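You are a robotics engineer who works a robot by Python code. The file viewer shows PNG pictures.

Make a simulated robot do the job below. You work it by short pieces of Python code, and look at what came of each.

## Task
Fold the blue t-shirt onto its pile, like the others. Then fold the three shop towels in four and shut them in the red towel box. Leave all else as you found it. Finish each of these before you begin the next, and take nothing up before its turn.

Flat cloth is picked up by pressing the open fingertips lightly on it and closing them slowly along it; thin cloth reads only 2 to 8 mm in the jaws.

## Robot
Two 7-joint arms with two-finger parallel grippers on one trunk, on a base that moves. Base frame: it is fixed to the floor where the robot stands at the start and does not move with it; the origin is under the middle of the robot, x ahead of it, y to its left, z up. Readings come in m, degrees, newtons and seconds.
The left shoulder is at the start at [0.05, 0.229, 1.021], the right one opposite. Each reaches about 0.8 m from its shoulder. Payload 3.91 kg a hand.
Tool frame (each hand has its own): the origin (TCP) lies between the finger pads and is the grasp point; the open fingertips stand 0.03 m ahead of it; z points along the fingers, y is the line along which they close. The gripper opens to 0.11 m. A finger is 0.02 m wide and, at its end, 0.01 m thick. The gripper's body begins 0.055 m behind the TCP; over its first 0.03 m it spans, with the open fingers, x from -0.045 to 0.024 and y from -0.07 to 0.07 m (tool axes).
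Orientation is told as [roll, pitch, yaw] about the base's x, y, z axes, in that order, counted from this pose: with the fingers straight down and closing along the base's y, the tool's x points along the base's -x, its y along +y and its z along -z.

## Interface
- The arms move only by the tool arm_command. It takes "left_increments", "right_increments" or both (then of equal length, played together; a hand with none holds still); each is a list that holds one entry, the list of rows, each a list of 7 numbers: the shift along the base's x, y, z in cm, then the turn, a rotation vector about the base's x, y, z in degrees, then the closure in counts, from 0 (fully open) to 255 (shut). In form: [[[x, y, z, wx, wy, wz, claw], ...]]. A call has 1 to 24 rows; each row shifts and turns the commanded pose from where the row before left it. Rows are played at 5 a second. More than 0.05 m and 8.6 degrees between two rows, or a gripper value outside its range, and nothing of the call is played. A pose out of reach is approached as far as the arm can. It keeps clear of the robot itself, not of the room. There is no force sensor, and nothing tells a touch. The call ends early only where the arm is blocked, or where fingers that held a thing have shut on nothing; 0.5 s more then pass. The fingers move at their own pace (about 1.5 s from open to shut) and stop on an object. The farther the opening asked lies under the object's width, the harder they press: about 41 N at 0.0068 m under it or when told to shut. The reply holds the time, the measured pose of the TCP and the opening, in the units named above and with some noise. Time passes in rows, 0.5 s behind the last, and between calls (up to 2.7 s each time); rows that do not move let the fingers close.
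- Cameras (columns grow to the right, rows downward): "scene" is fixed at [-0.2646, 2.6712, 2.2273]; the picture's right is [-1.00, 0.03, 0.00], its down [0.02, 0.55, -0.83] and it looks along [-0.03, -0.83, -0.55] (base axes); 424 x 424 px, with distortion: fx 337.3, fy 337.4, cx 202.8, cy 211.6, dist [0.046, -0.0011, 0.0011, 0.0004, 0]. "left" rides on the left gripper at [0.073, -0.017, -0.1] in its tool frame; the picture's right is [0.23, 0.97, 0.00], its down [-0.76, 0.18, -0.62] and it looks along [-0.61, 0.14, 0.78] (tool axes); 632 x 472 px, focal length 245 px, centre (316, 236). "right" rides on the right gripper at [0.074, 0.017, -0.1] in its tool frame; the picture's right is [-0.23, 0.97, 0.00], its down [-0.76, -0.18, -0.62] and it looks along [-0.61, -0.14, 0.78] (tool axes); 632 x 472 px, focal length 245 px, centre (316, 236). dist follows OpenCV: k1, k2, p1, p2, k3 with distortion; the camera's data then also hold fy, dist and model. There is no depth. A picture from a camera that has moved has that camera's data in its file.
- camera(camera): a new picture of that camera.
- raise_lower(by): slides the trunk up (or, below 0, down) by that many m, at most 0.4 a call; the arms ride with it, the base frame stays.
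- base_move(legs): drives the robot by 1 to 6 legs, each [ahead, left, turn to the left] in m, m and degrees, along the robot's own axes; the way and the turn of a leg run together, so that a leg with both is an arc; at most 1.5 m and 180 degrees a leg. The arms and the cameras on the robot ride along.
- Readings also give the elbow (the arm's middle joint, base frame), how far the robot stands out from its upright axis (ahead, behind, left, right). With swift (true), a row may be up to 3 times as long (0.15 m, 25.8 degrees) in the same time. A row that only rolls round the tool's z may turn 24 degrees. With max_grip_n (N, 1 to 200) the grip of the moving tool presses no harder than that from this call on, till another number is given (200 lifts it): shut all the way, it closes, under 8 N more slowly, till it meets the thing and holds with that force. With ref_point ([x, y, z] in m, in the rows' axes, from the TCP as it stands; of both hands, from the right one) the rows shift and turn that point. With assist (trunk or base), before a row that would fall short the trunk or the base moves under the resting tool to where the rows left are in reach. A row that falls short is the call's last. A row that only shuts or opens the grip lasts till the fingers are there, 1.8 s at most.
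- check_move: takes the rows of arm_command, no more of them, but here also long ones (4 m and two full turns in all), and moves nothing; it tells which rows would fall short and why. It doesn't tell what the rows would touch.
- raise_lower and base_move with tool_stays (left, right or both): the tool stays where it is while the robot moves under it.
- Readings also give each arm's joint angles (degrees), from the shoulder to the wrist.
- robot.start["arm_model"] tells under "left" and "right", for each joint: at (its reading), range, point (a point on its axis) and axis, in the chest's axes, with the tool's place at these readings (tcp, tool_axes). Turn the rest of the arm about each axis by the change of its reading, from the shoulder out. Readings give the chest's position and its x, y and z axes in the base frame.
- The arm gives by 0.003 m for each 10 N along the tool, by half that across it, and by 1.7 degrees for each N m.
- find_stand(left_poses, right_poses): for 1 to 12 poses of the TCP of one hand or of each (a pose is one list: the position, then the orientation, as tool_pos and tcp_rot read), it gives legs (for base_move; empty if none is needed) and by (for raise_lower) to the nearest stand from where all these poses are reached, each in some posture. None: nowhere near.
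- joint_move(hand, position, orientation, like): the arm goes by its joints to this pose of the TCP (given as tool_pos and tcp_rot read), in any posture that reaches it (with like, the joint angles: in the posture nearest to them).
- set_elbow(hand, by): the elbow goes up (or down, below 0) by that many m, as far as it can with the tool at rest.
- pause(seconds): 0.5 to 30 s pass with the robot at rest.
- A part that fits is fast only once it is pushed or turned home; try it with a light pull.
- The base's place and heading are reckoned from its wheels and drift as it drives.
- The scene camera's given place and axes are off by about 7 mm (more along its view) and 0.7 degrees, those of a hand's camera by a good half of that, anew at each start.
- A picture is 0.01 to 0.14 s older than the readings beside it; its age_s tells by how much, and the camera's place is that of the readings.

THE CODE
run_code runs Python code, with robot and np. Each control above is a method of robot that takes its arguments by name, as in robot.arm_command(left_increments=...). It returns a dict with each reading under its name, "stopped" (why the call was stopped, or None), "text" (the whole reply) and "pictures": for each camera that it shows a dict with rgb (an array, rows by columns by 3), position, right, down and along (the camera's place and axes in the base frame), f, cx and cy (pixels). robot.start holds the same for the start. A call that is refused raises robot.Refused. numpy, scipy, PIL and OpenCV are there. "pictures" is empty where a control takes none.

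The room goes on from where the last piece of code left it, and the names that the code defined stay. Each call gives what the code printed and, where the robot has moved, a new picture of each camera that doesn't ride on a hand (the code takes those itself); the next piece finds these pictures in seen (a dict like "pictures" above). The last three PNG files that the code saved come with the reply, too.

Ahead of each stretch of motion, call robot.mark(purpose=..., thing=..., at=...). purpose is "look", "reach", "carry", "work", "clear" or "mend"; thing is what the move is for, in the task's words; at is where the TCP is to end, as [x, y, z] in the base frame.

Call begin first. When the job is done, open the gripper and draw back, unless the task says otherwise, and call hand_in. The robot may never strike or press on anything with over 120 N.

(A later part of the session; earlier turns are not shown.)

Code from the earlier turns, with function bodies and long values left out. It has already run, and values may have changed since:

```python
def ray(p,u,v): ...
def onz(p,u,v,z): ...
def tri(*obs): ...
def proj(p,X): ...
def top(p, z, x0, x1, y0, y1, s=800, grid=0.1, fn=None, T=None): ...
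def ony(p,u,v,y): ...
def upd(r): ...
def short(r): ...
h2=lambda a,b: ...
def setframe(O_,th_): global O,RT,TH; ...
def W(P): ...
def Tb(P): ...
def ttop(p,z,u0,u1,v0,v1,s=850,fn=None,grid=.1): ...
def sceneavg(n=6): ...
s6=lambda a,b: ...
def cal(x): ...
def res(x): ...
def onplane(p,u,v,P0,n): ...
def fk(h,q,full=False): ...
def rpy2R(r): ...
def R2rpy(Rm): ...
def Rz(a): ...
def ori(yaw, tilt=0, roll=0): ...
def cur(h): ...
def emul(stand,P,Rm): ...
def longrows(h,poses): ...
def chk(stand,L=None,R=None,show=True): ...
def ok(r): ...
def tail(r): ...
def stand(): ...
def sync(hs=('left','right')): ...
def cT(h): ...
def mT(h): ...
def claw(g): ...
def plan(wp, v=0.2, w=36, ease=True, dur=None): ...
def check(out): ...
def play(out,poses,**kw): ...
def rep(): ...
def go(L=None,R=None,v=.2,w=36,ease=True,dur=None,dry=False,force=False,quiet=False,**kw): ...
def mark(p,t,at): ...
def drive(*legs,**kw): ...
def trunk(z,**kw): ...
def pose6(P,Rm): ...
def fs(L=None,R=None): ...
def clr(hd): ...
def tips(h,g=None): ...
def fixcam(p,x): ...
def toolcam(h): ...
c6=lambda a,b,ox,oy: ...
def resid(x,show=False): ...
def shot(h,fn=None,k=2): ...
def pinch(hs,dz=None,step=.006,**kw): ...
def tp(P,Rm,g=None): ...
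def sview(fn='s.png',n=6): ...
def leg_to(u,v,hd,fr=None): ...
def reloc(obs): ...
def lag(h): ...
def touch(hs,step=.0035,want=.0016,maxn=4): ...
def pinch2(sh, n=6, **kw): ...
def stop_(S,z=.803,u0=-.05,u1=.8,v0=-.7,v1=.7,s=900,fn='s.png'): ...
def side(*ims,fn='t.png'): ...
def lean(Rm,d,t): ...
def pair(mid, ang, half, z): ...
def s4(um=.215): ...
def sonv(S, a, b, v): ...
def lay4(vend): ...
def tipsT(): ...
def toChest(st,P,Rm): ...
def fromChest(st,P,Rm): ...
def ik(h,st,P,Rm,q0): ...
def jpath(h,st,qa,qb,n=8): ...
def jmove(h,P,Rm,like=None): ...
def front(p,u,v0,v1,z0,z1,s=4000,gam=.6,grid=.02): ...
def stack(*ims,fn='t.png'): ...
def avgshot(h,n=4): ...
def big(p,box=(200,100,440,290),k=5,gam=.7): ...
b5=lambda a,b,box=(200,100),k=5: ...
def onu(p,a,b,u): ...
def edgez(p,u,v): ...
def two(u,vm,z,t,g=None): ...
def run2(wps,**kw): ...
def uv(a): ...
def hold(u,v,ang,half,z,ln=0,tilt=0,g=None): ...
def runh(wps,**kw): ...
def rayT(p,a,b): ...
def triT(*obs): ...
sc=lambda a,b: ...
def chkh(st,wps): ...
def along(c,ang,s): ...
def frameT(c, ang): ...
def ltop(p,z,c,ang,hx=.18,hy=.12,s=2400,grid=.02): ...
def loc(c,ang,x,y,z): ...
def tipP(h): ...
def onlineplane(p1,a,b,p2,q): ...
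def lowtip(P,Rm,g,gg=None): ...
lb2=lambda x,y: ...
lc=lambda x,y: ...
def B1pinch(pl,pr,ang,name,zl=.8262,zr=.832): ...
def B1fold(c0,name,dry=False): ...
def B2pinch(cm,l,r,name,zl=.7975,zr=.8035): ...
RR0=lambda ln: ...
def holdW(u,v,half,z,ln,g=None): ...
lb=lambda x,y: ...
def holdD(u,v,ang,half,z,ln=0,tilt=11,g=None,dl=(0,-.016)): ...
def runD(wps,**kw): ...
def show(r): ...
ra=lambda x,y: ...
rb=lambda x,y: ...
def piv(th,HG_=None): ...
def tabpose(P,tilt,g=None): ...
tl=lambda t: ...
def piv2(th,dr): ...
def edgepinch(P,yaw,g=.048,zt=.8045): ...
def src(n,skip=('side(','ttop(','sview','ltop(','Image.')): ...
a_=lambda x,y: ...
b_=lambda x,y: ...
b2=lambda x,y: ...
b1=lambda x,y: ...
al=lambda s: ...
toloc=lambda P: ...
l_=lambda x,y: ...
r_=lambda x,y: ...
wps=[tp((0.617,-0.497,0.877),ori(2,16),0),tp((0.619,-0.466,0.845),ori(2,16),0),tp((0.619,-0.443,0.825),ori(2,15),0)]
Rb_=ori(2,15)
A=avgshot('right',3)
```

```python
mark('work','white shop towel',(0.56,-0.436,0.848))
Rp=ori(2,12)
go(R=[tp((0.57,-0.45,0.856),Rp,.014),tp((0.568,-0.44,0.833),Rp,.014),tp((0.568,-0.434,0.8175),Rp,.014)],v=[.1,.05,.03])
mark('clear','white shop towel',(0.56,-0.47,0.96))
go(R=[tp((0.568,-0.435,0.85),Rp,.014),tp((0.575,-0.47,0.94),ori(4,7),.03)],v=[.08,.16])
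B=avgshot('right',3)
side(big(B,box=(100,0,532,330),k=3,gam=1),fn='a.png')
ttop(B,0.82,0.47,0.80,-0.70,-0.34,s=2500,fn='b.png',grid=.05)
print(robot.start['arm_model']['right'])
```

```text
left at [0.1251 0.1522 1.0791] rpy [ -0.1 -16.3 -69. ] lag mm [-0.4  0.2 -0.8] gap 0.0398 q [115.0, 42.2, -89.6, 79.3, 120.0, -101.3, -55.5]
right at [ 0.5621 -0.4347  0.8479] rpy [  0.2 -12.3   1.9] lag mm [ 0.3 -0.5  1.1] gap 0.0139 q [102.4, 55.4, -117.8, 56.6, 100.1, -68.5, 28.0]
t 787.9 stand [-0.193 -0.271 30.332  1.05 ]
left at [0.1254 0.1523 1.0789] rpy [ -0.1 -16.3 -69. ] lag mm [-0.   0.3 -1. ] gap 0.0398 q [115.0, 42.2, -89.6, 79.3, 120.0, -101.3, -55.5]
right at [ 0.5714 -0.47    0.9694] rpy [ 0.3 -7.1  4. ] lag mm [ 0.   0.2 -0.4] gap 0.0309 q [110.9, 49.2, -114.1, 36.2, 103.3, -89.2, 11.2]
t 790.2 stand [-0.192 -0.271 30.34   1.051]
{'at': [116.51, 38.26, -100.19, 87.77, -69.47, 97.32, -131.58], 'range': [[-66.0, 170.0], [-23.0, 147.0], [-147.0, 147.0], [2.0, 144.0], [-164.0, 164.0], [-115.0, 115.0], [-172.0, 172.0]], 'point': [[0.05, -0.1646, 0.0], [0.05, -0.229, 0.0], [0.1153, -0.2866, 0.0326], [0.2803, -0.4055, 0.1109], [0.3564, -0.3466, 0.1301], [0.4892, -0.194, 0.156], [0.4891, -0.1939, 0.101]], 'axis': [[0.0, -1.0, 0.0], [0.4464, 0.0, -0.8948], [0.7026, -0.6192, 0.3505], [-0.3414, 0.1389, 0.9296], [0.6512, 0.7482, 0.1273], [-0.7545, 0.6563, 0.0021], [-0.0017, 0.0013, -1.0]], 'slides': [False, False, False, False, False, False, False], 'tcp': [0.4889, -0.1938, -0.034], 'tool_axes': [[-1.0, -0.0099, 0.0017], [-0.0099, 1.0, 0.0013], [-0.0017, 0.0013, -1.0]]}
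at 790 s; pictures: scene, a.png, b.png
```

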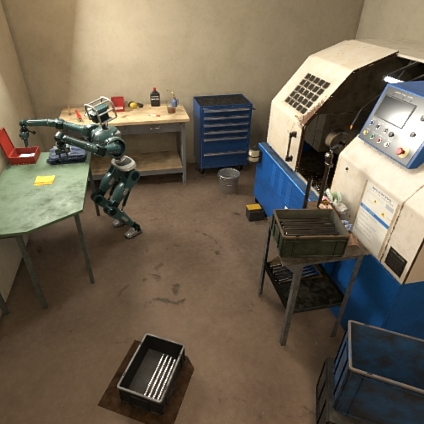

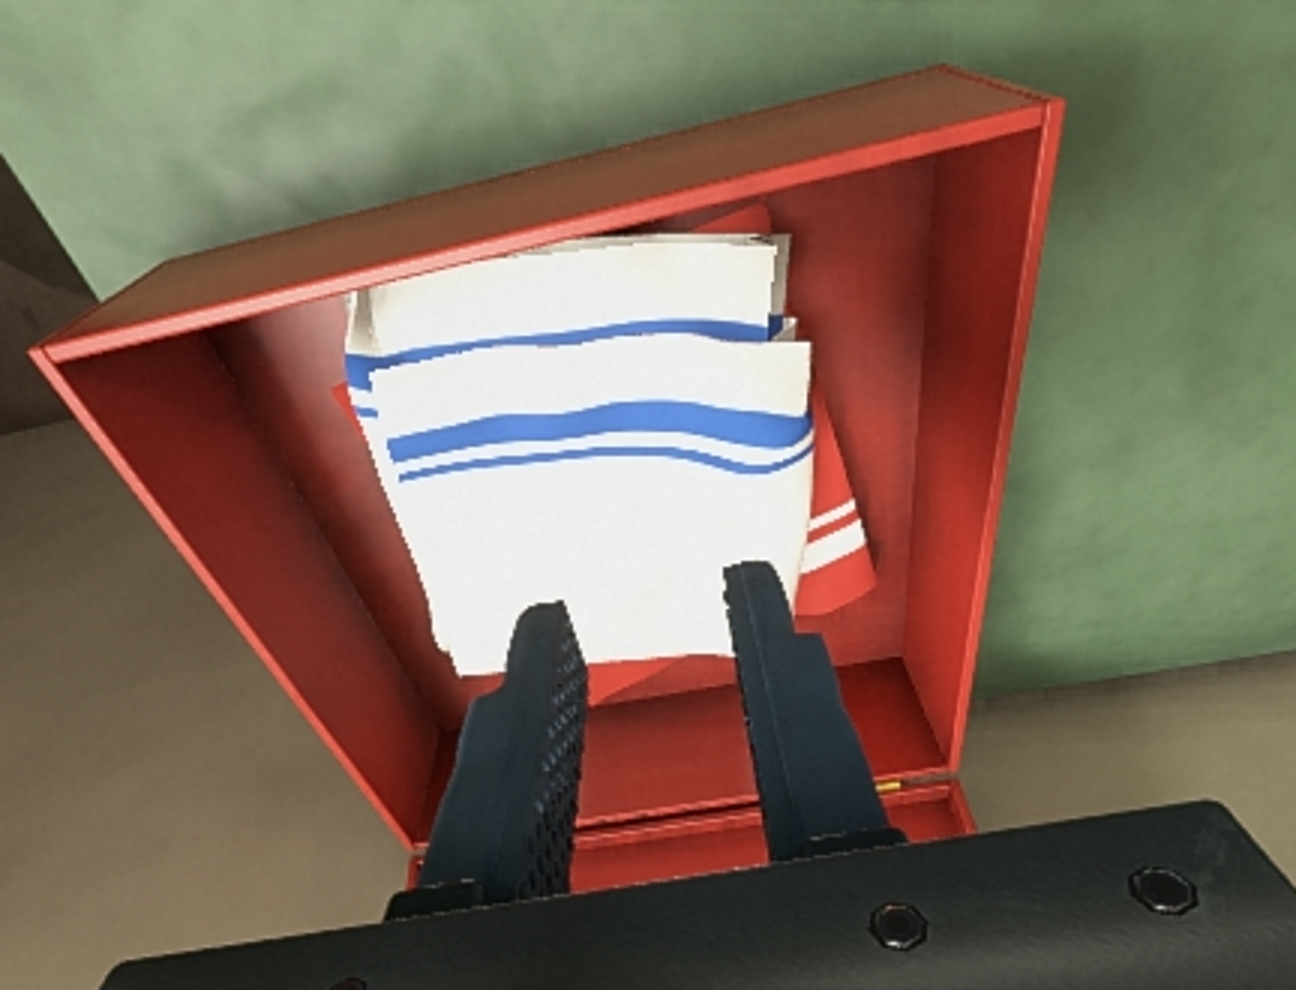

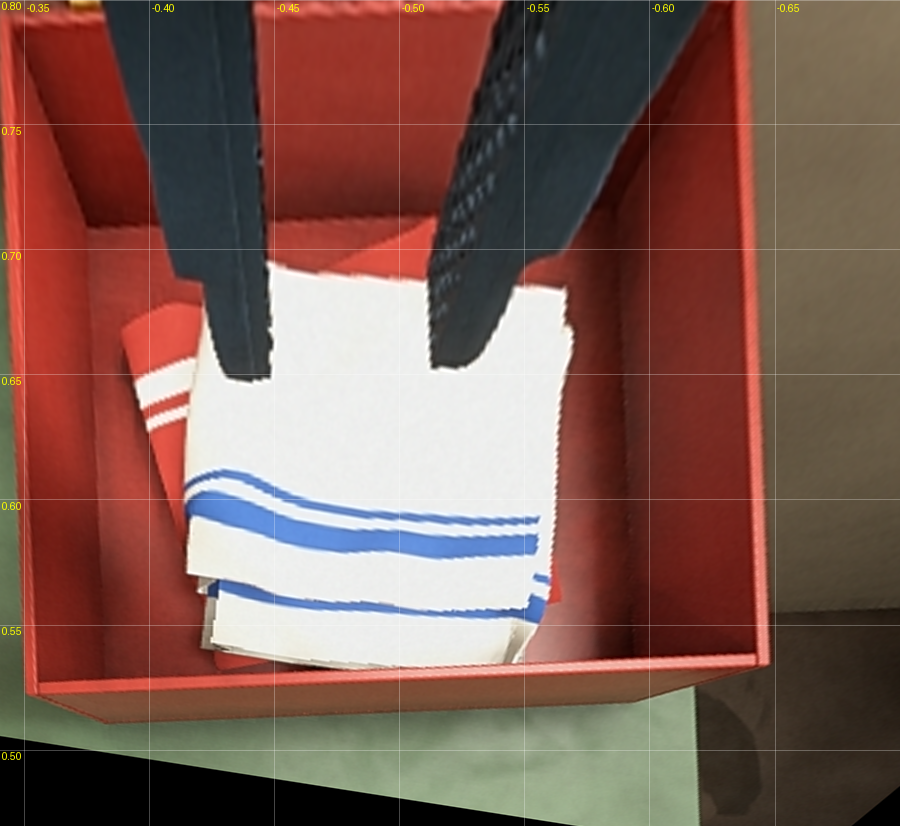

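```python
def tryR(wps,**kw):
    out,poses=plan({'right':wps},.3,40,False,None);c=check(out);return ok(c) or c['text'][:400]
for tlt,ln in [(0,5),(0,12),(-8,5),(8,5)]:
    Rg=lean(ori(-90,tlt),0,ln)
    print(tlt,ln,tryR([tp((0.47,-0.25,0.96),ori(-35,3),.048),tp((0.32,-0.03,0.9),Rg,.048),tp((0.305,-0.015,0.803),Rg,.048)]))
for yw in (-80,-70):
    Rg=lean(ori(yw),0,5)
    print(yw,tryR([tp((0.47,-0.25,0.96),ori(-35,3),.048),tp((0.32,-0.03,0.9),Rg,.048),tp((0.305,-0.015,0.803),Rg,.048)]))
```

```text
0 5 True
0 12 True
-8 5 True
8 5 True
-80 True
-70 True
at 790 s; pictures: scene
```

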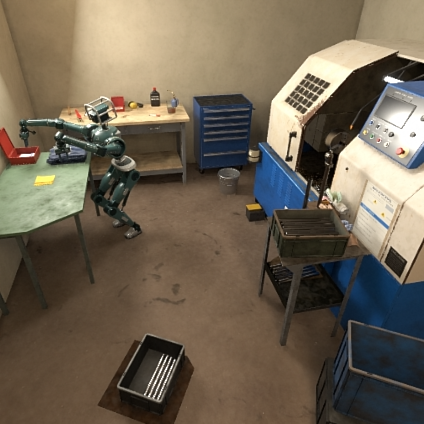

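```python
mark('reach','yellow shop towel',(0.305,-0.015,0.835))
Rg=lean(ori(-90),0,5)
go(R=[tp((0.46,-0.25,0.96),ori(-38,3),.045),tp((0.325,-0.04,0.92),lean(ori(-86),0,4),.055),tp((0.308,-0.018,0.89),Rg,.055)],v=[.22,.22,.1],w=40)
A=avgshot('right')
side(big(A,box=(100,0,532,400),k=2,gam=1),fn='a.png')
ttop(A,0.808,0.22,0.50,-0.16,0.12,s=3200,fn='b.png',grid=.02)
```

```text
left at [0.1256 0.1519 1.079 ] rpy [ -0.1 -16.3 -69. ] lag mm [ 0.1 -0.  -0.9] gap 0.0398 q [115.0, 42.2, -89.6, 79.3, 120.0, -101.4, -55.5]
right at [ 0.3057 -0.0189  0.9186] rpy [  5.    0.2 -90.1] lag mm [ 0.3 -0.9 -1.3] gap 0.0547 q [113.0, 5.3, -119.6, 64.9, 118.0, -76.4, 171.4]
t 793.7 stand [-0.192 -0.271 30.332  1.05 ]
at 794 s; pictures: scene, a.png, b.png
```

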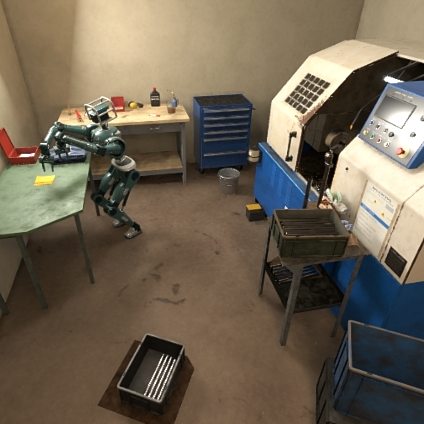

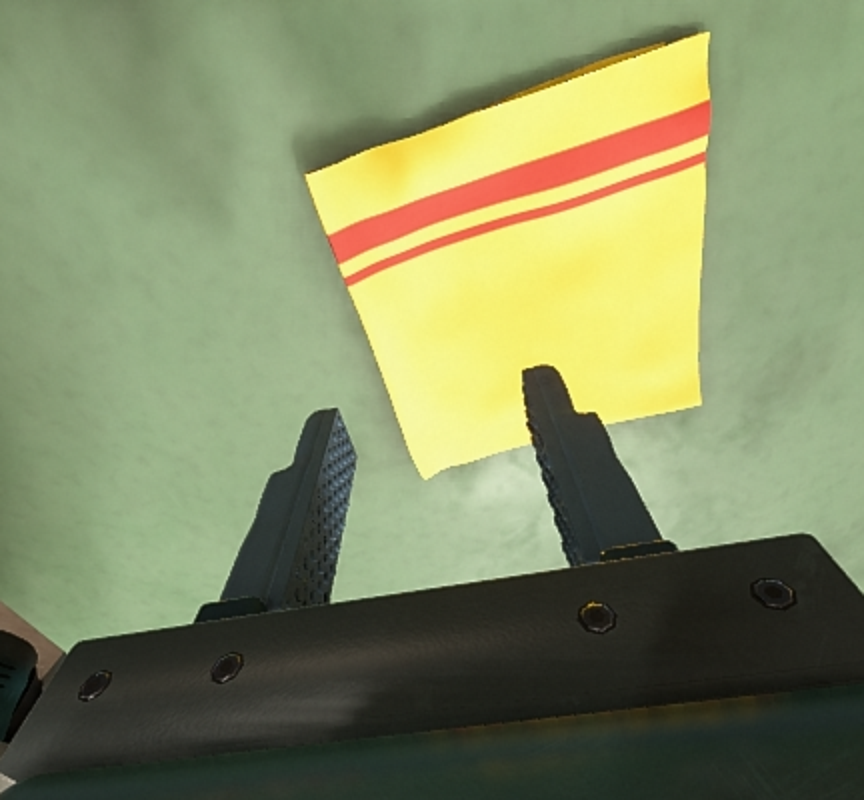

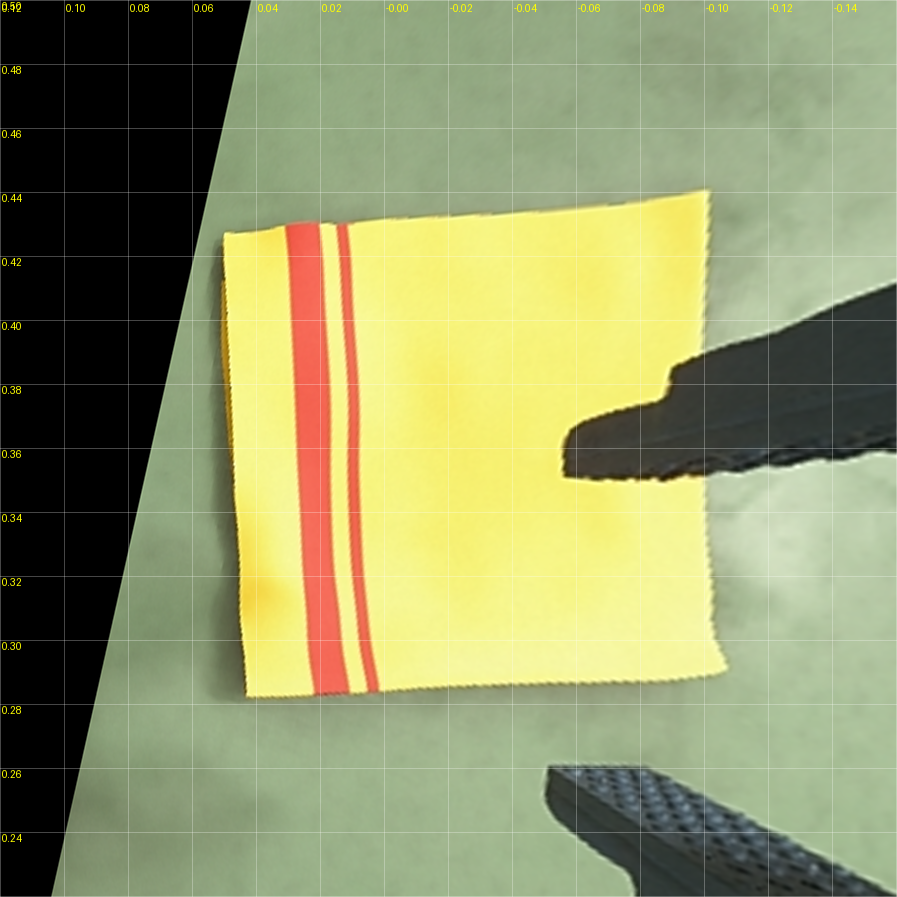

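```python
g=.055;yaw=-87.5;d=uv(yaw+90);R_=lean(ori(yaw),yaw+90,5)
c=np.array([.2865,-.031,0])+(g/2-.004)*d
go(R=[tp(c+[0,0,.835],R_,g),tp(c+[0,0,.8045],R_,g)],v=[.14,.05],quiet=True)
touch(['right'],step=.0025,want=.002)
A=shot('right')
pinch2({'right':(g/2-.005)*d},n=7)
B=avgshot('right');side(big(A,(180,40,460,290),k=3,gam=1.2),big(B,(180,40,460,290),k=3,gam=1.2),fn='a.png')
```

```text
{'right': (np.float64(0.8347), np.float64(2.8))}
left at [0.1242 0.1519 1.0794] rpy [ -0.1 -16.3 -69. ] lag mm [-1.2 -0.  -0.5] gap 0.0398 q [115.0, 42.2, -89.6, 79.3, 120.0, -101.4, -55.5]
right at [ 0.3298 -0.0291  0.8344] rpy [  5.3   0.3 -87.8] lag mm [-0.1  0.   2.5] gap 0.0044 q [104.6, 6.3, -123.4, 63.5, 113.4, -68.4, 167.8]
t 797.7 stand [-0.193 -0.271 30.34   1.05 ]
at 798 s; pictures: scene, a.png
```

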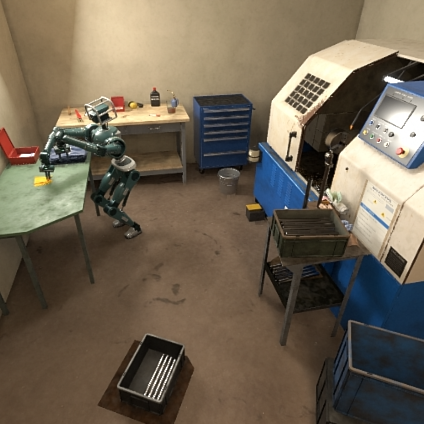

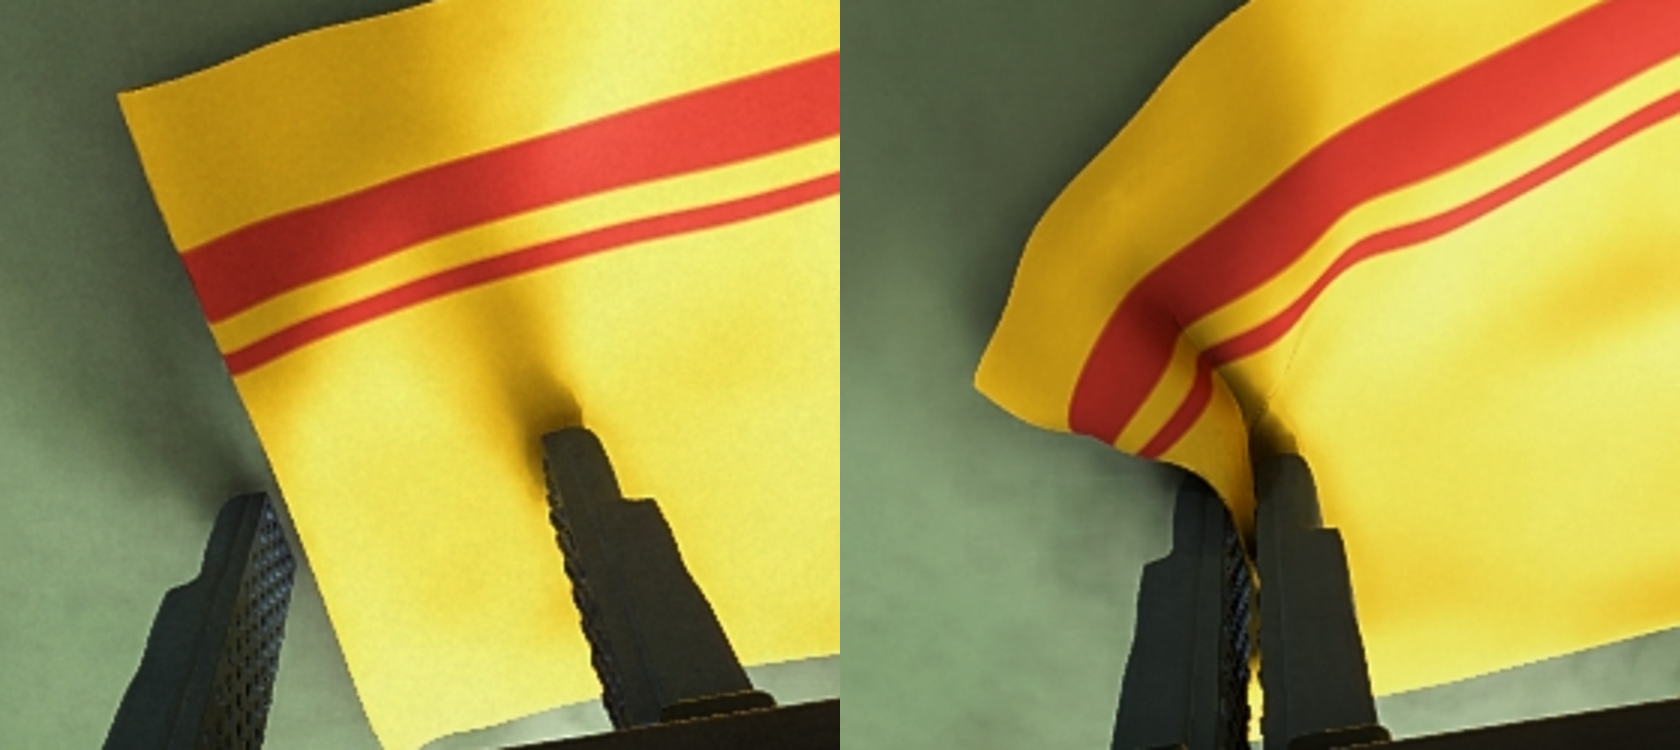

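```python
mark('carry','yellow shop towel',(0.61,-0.505,0.86))
p=tipP('right')
wps=[tp(p+[.012,0,.045],R_,0),tp(p+[.045,-.012,.11],ori(-82,4),0),tp((0.48,-0.17,0.955),ori(-42,14),0),tp((0.585,-0.30,0.95),ori(4,20),0)]
go(R=wps,v=[.07,.1,.16,.16],w=34)
A=shot('right');A=shot('right')
side(big(A,box=(100,0,532,400),k=2,gam=1.1),fn='a.png');S1=sview()
```

```text
left at [0.1247 0.1522 1.0793] rpy [ -0.1 -16.3 -69. ] lag mm [-0.8  0.3 -0.6] gap 0.0398 q [115.1, 42.2, -89.6, 79.2, 120.1, -101.5, -55.5]
right at [ 0.575  -0.3012  0.9778] rpy [  0.1 -20.2   3.9] lag mm [ 0.3 -0.4 -0.4] gap 0.0037 q [114.0, 37.5, -121.0, 49.7, 103.1, -73.9, 35.1]
t 802.4 stand [-0.193 -0.271 30.34   1.05 ]
at 804 s; pictures: scene, a.png, s.png
```

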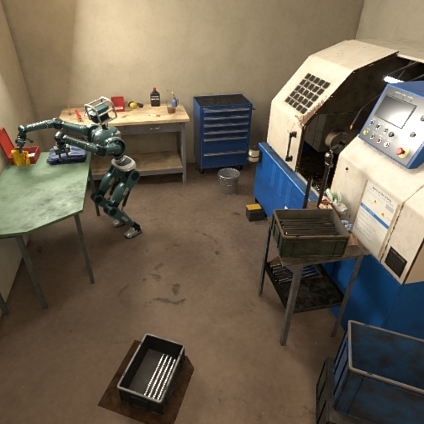

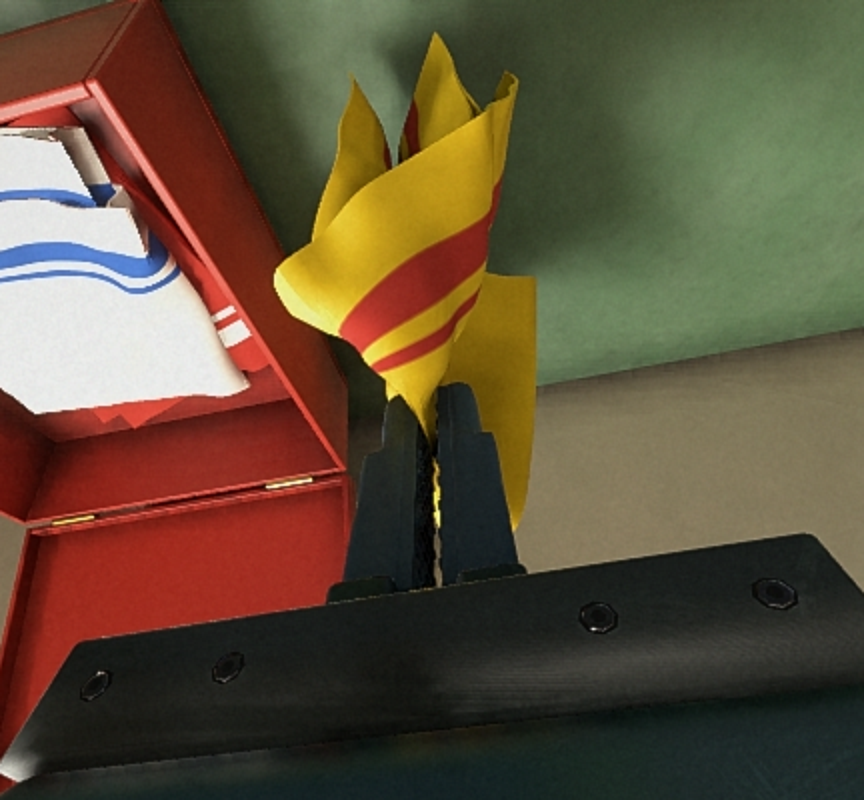

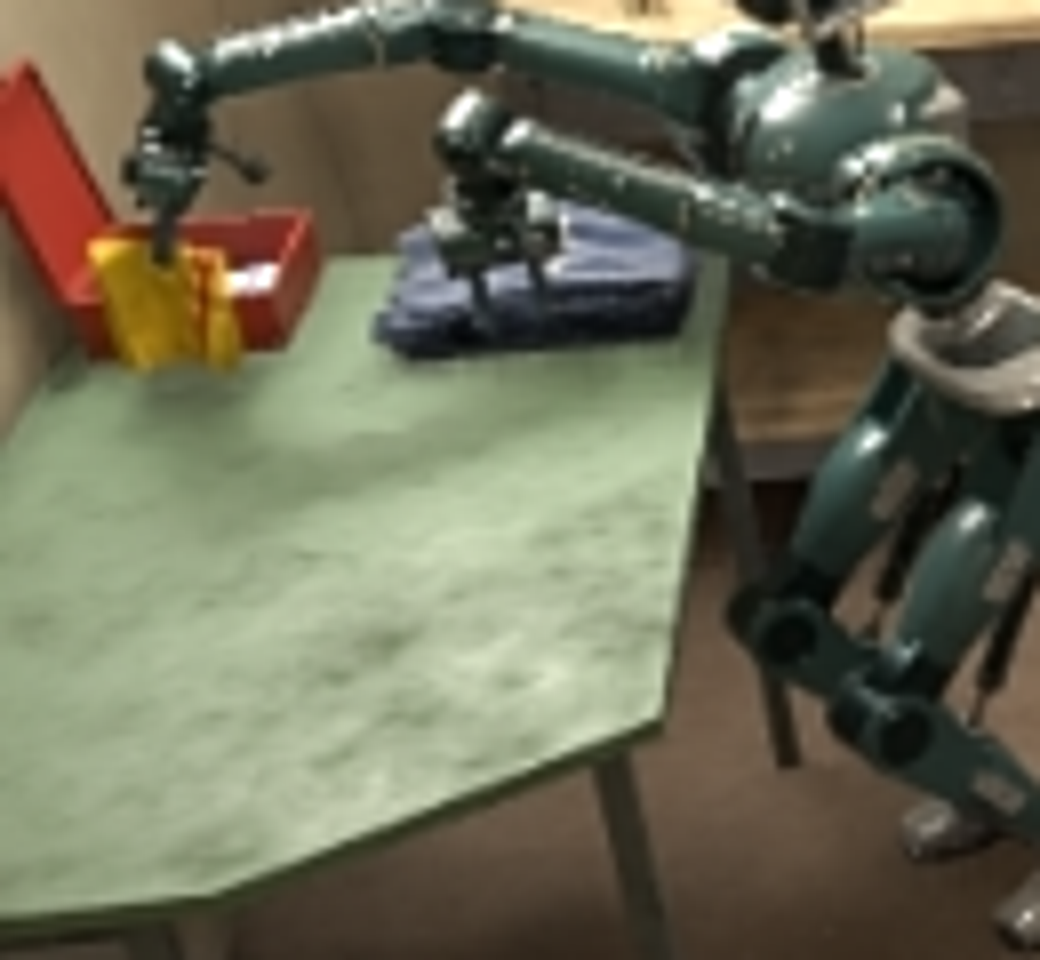

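```python
wps=[tp((0.603,-0.365,0.93),ori(6,18),0),tp((0.61,-0.425,0.907),ori(6,16),0)]
go(R=wps,v=[.1,.09])
A=avgshot('right',2)
side(big(A,box=(0,0,632,400),k=2,gam=1),fn='a.png')
ttop(A,0.88,0.47,0.80,-0.65,-0.29,s=2500,fn='b.png',grid=.05)
```

```text
left at [0.1248 0.1521 1.0793] rpy [ -0.1 -16.3 -69. ] lag mm [-0.7  0.2 -0.6] gap 0.0398 q [115.2, 42.1, -89.5, 79.1, 120.1, -101.6, -55.5]
right at [ 0.602  -0.4269  0.9353] rpy [  0.3 -16.1   5.8] lag mm [ 0.3 -1.  -0.5] gap 0.0037 q [108.7, 46.5, -120.0, 39.6, 106.7, -74.1, 14.7]
t 806.4 stand [-0.192 -0.271 30.34   1.049]
at 807 s; pictures: scene, a.png, b.png
```

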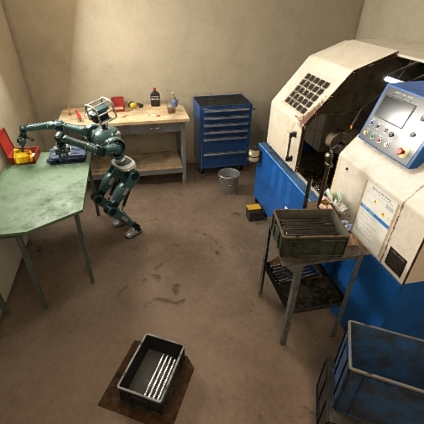

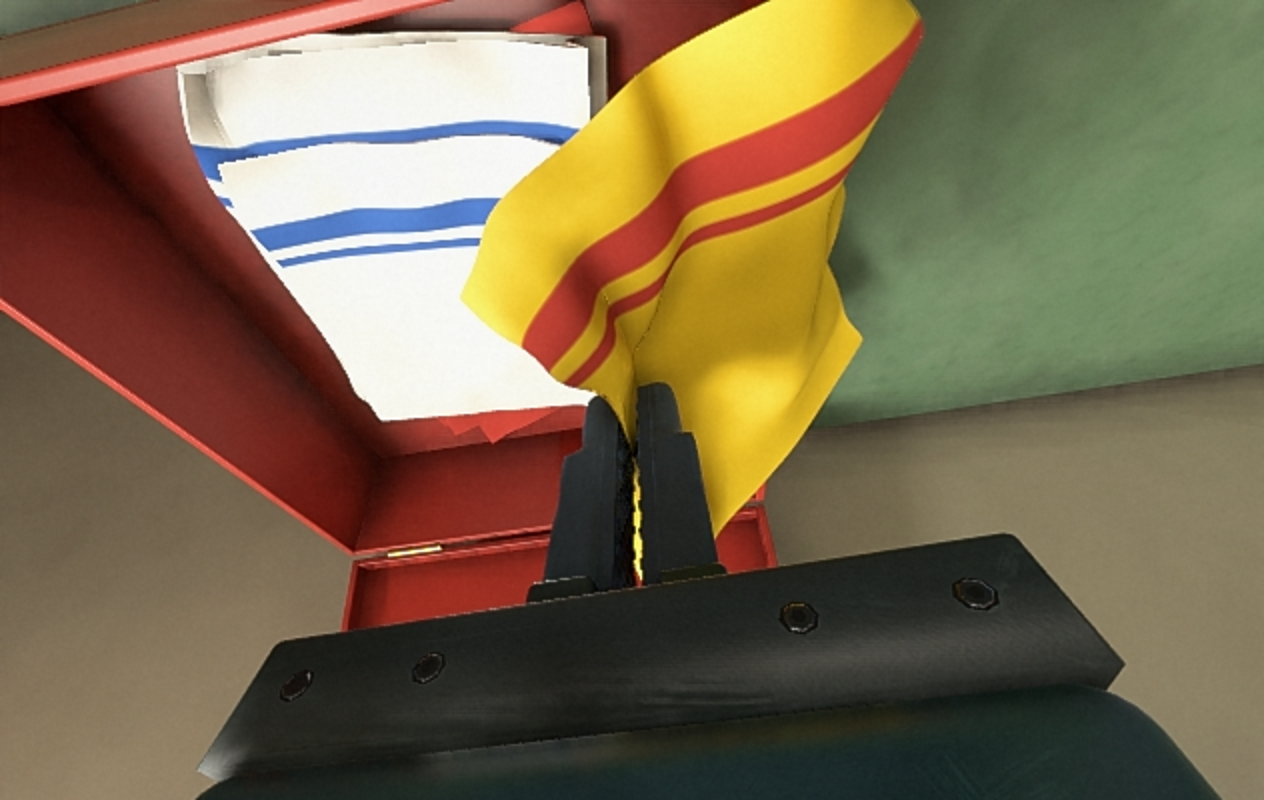

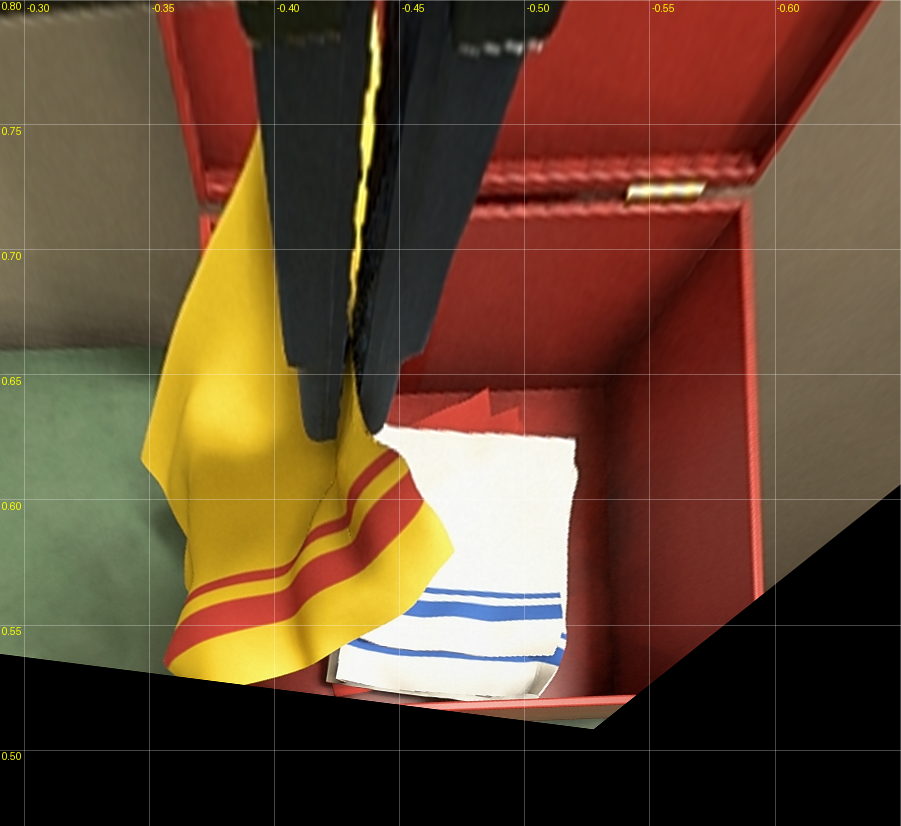

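```python
wps=[tp((0.62,-0.468,0.875),ori(2,17),0),tp((0.623,-0.496,0.848),ori(1,17),0),tp((0.623,-0.514,0.832),ori(1,17),0)]
go(R=wps,v=[.08,.07,.05])
A=avgshot('right',3)
side(big(A,box=(0,0,632,400),k=2,gam=1),fn='a.png')
ttop(A,0.826,0.47,0.80,-0.65,-0.33,s=2500,fn='b.png',grid=.05)
```

```text
left at [0.1247 0.1522 1.0791] rpy [ -0.1 -16.3 -69. ] lag mm [-0.8  0.3 -0.8] gap 0.0398 q [115.1, 42.1, -89.5, 79.1, 120.1, -101.6, -55.5]
right at [ 0.6145 -0.5145  0.8608] rpy [  0.4 -16.9   1. ] lag mm [ 0.3 -0.4  0.1] gap 0.0041 q [97.9, 51.9, -116.1, 32.0, 107.7, -67.0, 7.6]
t 809.2 stand [-0.192 -0.271 30.34   1.049]
at 809 s; pictures: scene, a.png, b.png
```

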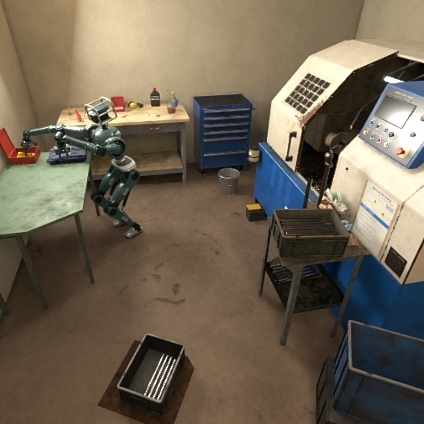

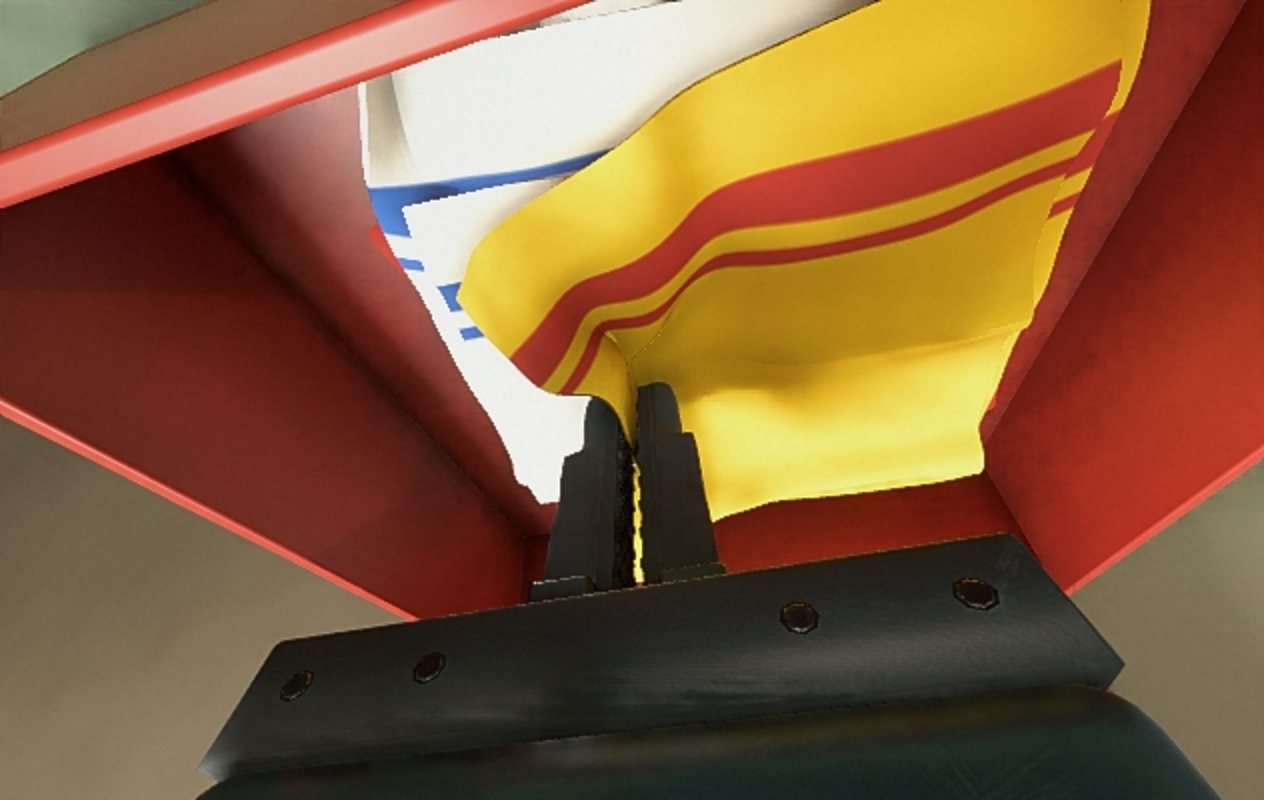

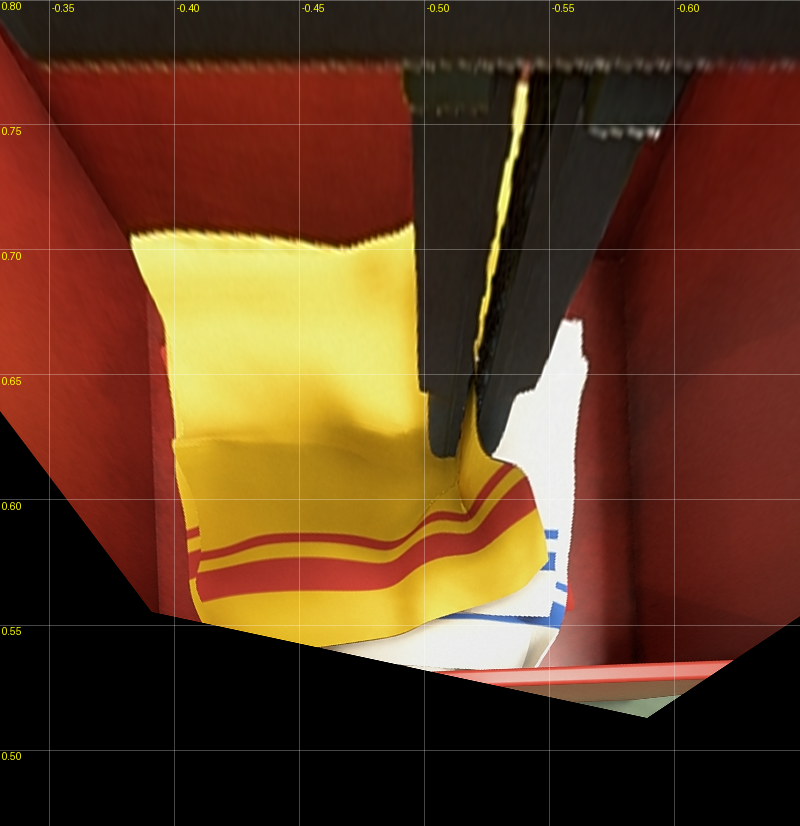

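```python
Rb_=ori(1.5,16)
go(R=[tp((0.621,-0.523,0.828),Rb_,0)],v=.03,quiet=True)
mark('clear','yellow shop towel',(0.57,-0.51,0.95))
go(R=[tp((0.621,-0.534,0.8275),Rb_,.026),tp((0.621,-0.548,0.8275),Rb_,.024),tp((0.618,-0.548,0.865),Rb_,.024),tp((0.585,-0.51,0.915),ori(2,12),.024)],v=[.02,.03,.08,.1],dur=[.7,.4,0,0])
A=avgshot('right',3)
side(big(A,box=(100,0,532,330),k=3,gam=1.1),fn='a.png')
ttop(A,0.826,0.47,0.80,-0.65,-0.33,s=2500,fn='b.png',grid=.05)
```

```text
left at [0.1246 0.1522 1.0792] rpy [ -0.1 -16.3 -69. ] lag mm [-0.9  0.2 -0.7] gap 0.0398 q [115.4, 42.2, -90.1, 79.2, 120.3, -101.3, -55.6]
right at [ 0.5782 -0.5111  0.9443] rpy [ -0.3 -12.2   1.9] lag mm [-0.6 -0.9 -0. ] gap 0.0238 q [113.1, 56.2, -120.2, 43.6, 103.3, -80.2, 13.0]
t 813.1 stand [-0.193 -0.271 30.34   1.05 ]
at 813 s; pictures: scene, a.png, b.png
```

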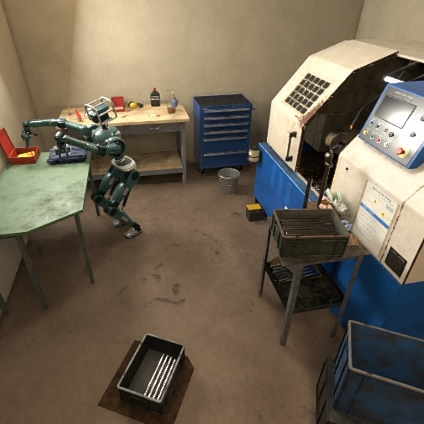

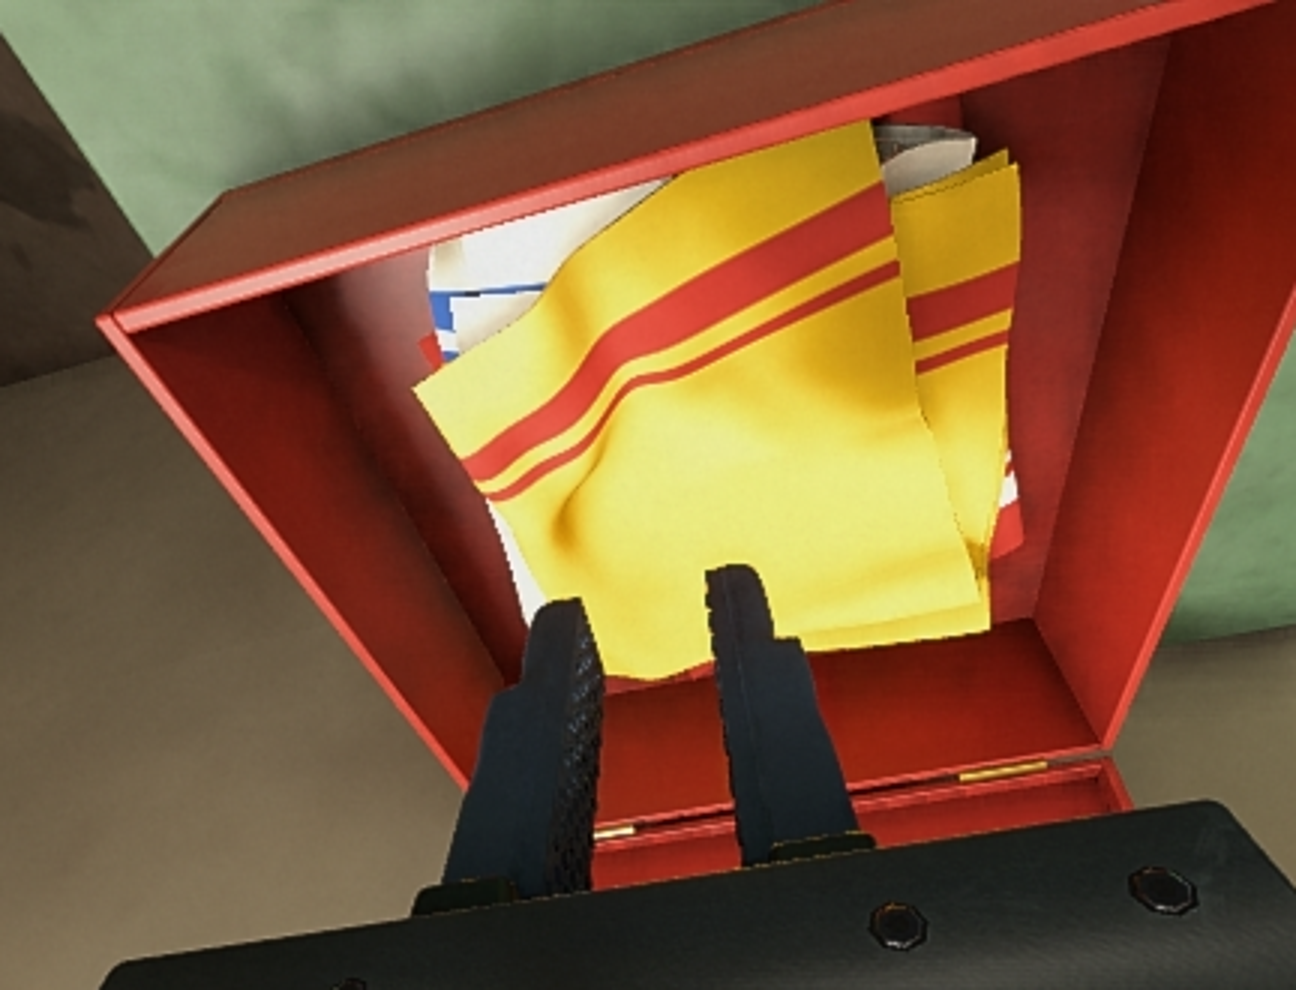

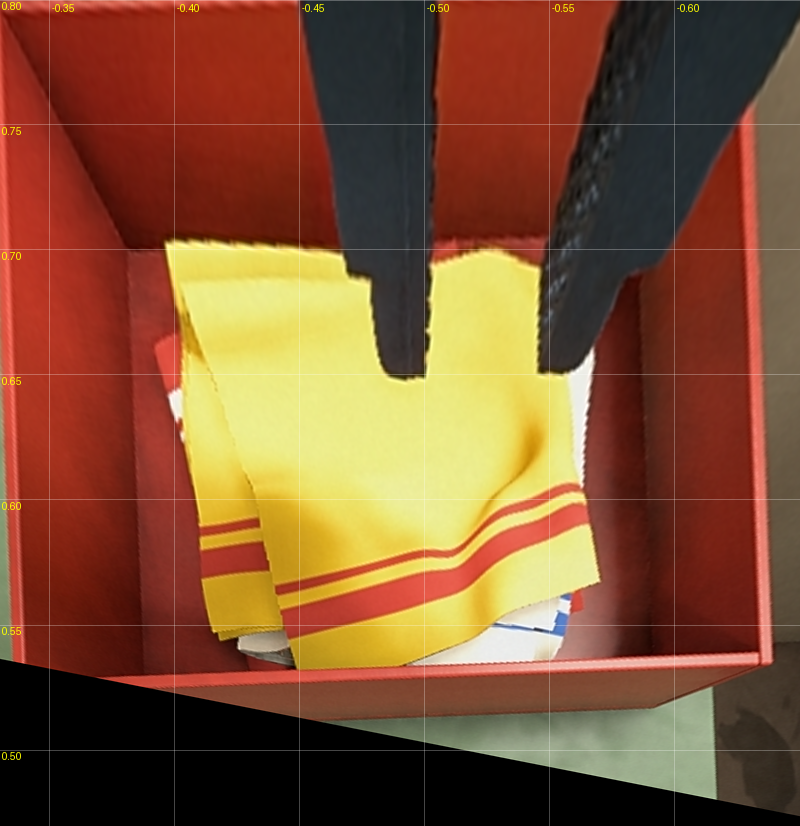

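```python
mark('work','yellow shop towel',(0.568,-0.447,0.852))
Rp=ori(-10,11)
go(R=[tp((0.562,-0.485,0.868),ori(-6,11),.014),tp((0.557,-0.477,0.835),Rp,.014),tp((0.557,-0.476,0.8225),Rp,.014)],v=[.12,.07,.03],quiet=True)
print('lag',lag('right'))
go(R=[tp((0.574,-0.448,0.8225),Rp,.014)],v=.035,quiet=True)
print('lag',lag('right'))
mark('clear','yellow shop towel',(0.57,-0.48,0.97))
go(R=[tp((0.574,-0.449,0.855),Rp,.014),tp((0.578,-0.48,0.94),ori(2,7),.05)],v=[.08,.16])
A=avgshot('right',3)
side(big(A,box=(100,0,532,330),k=3,gam=1.1),fn='a.png')
ttop(A,0.826,0.47,0.80,-0.65,-0.33,s=2500,fn='b.png',grid=.05)
```

```text
lag 0.0006511844965700897
lag 0.0003511844965700117
left at [0.1247 0.152  1.0792] rpy [ -0.1 -16.3 -69. ] lag mm [-0.8  0.1 -0.7] gap 0.0398 q [115.3, 42.2, -90.1, 79.3, 120.3, -101.2, -55.6]
right at [ 0.5739 -0.4808  0.9702] rpy [ 0.3 -7.2  1.8] lag mm [-0.5 -0.7  0.4] gap 0.0496 q [111.3, 49.1, -115.7, 34.3, 104.2, -89.1, 11.3]
t 818.0 stand [-0.192 -0.271 30.34   1.05 ]
at 818 s; pictures: scene, a.png, b.png
```

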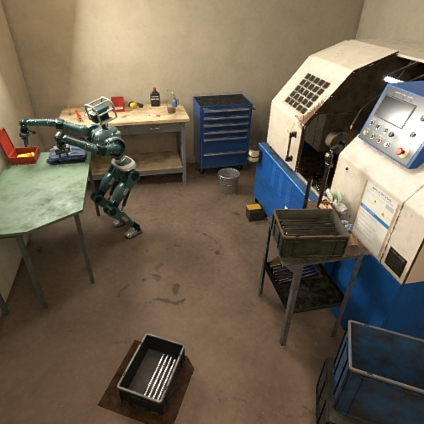

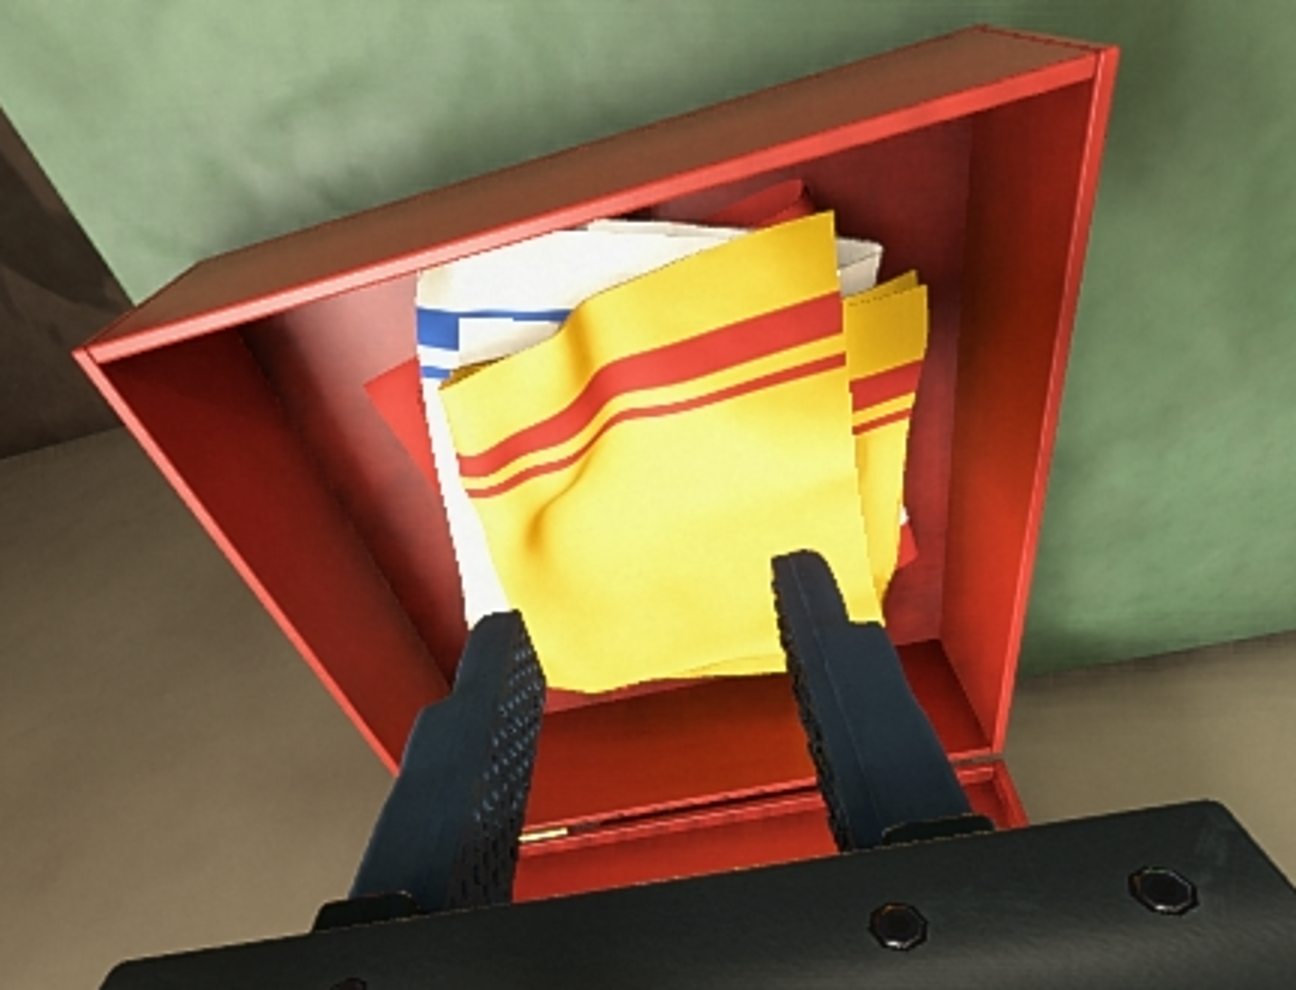

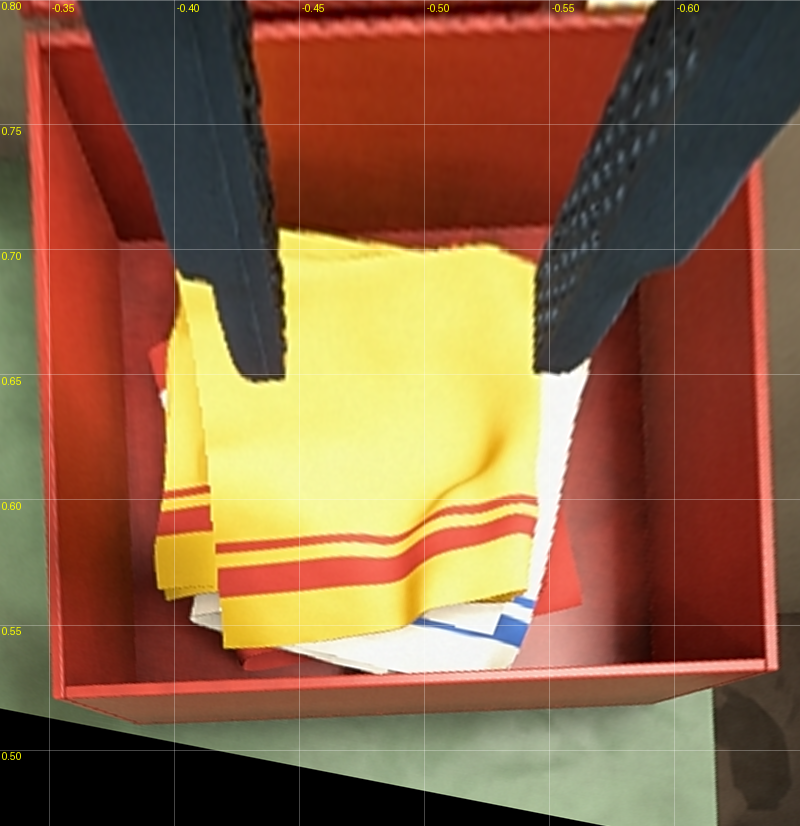

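```python
mark('reach','red towel box',(0.745,-0.483,1.11))
go(R=[tp((0.615,-0.482,1.02),ori(2,38),.07),tp((0.655,-0.483,1.085),ori(2,64),.085)],v=.15,w=40)
T1=avgshot('right',3)
side(big(T1,box=(0,0,632,400),k=2,gam=.9),fn='a.png')
```

```text
left at [0.1248 0.1522 1.0792] rpy [ -0.1 -16.3 -69. ] lag mm [-0.7  0.3 -0.7] gap 0.0398 q [115.4, 42.2, -90.1, 79.2, 120.3, -101.3, -55.6]
right at [ 0.628  -0.4843  1.0986] rpy [  0.5 -64.    1.5] lag mm [-0.  -0.4  0.4] gap 0.0857 q [128.0, 69.1, -117.8, 74.2, 61.4, -48.0, 43.3]
t 820.4 stand [-0.192 -0.271 30.34   1.049]
at 820 s; pictures: scene, a.png
```

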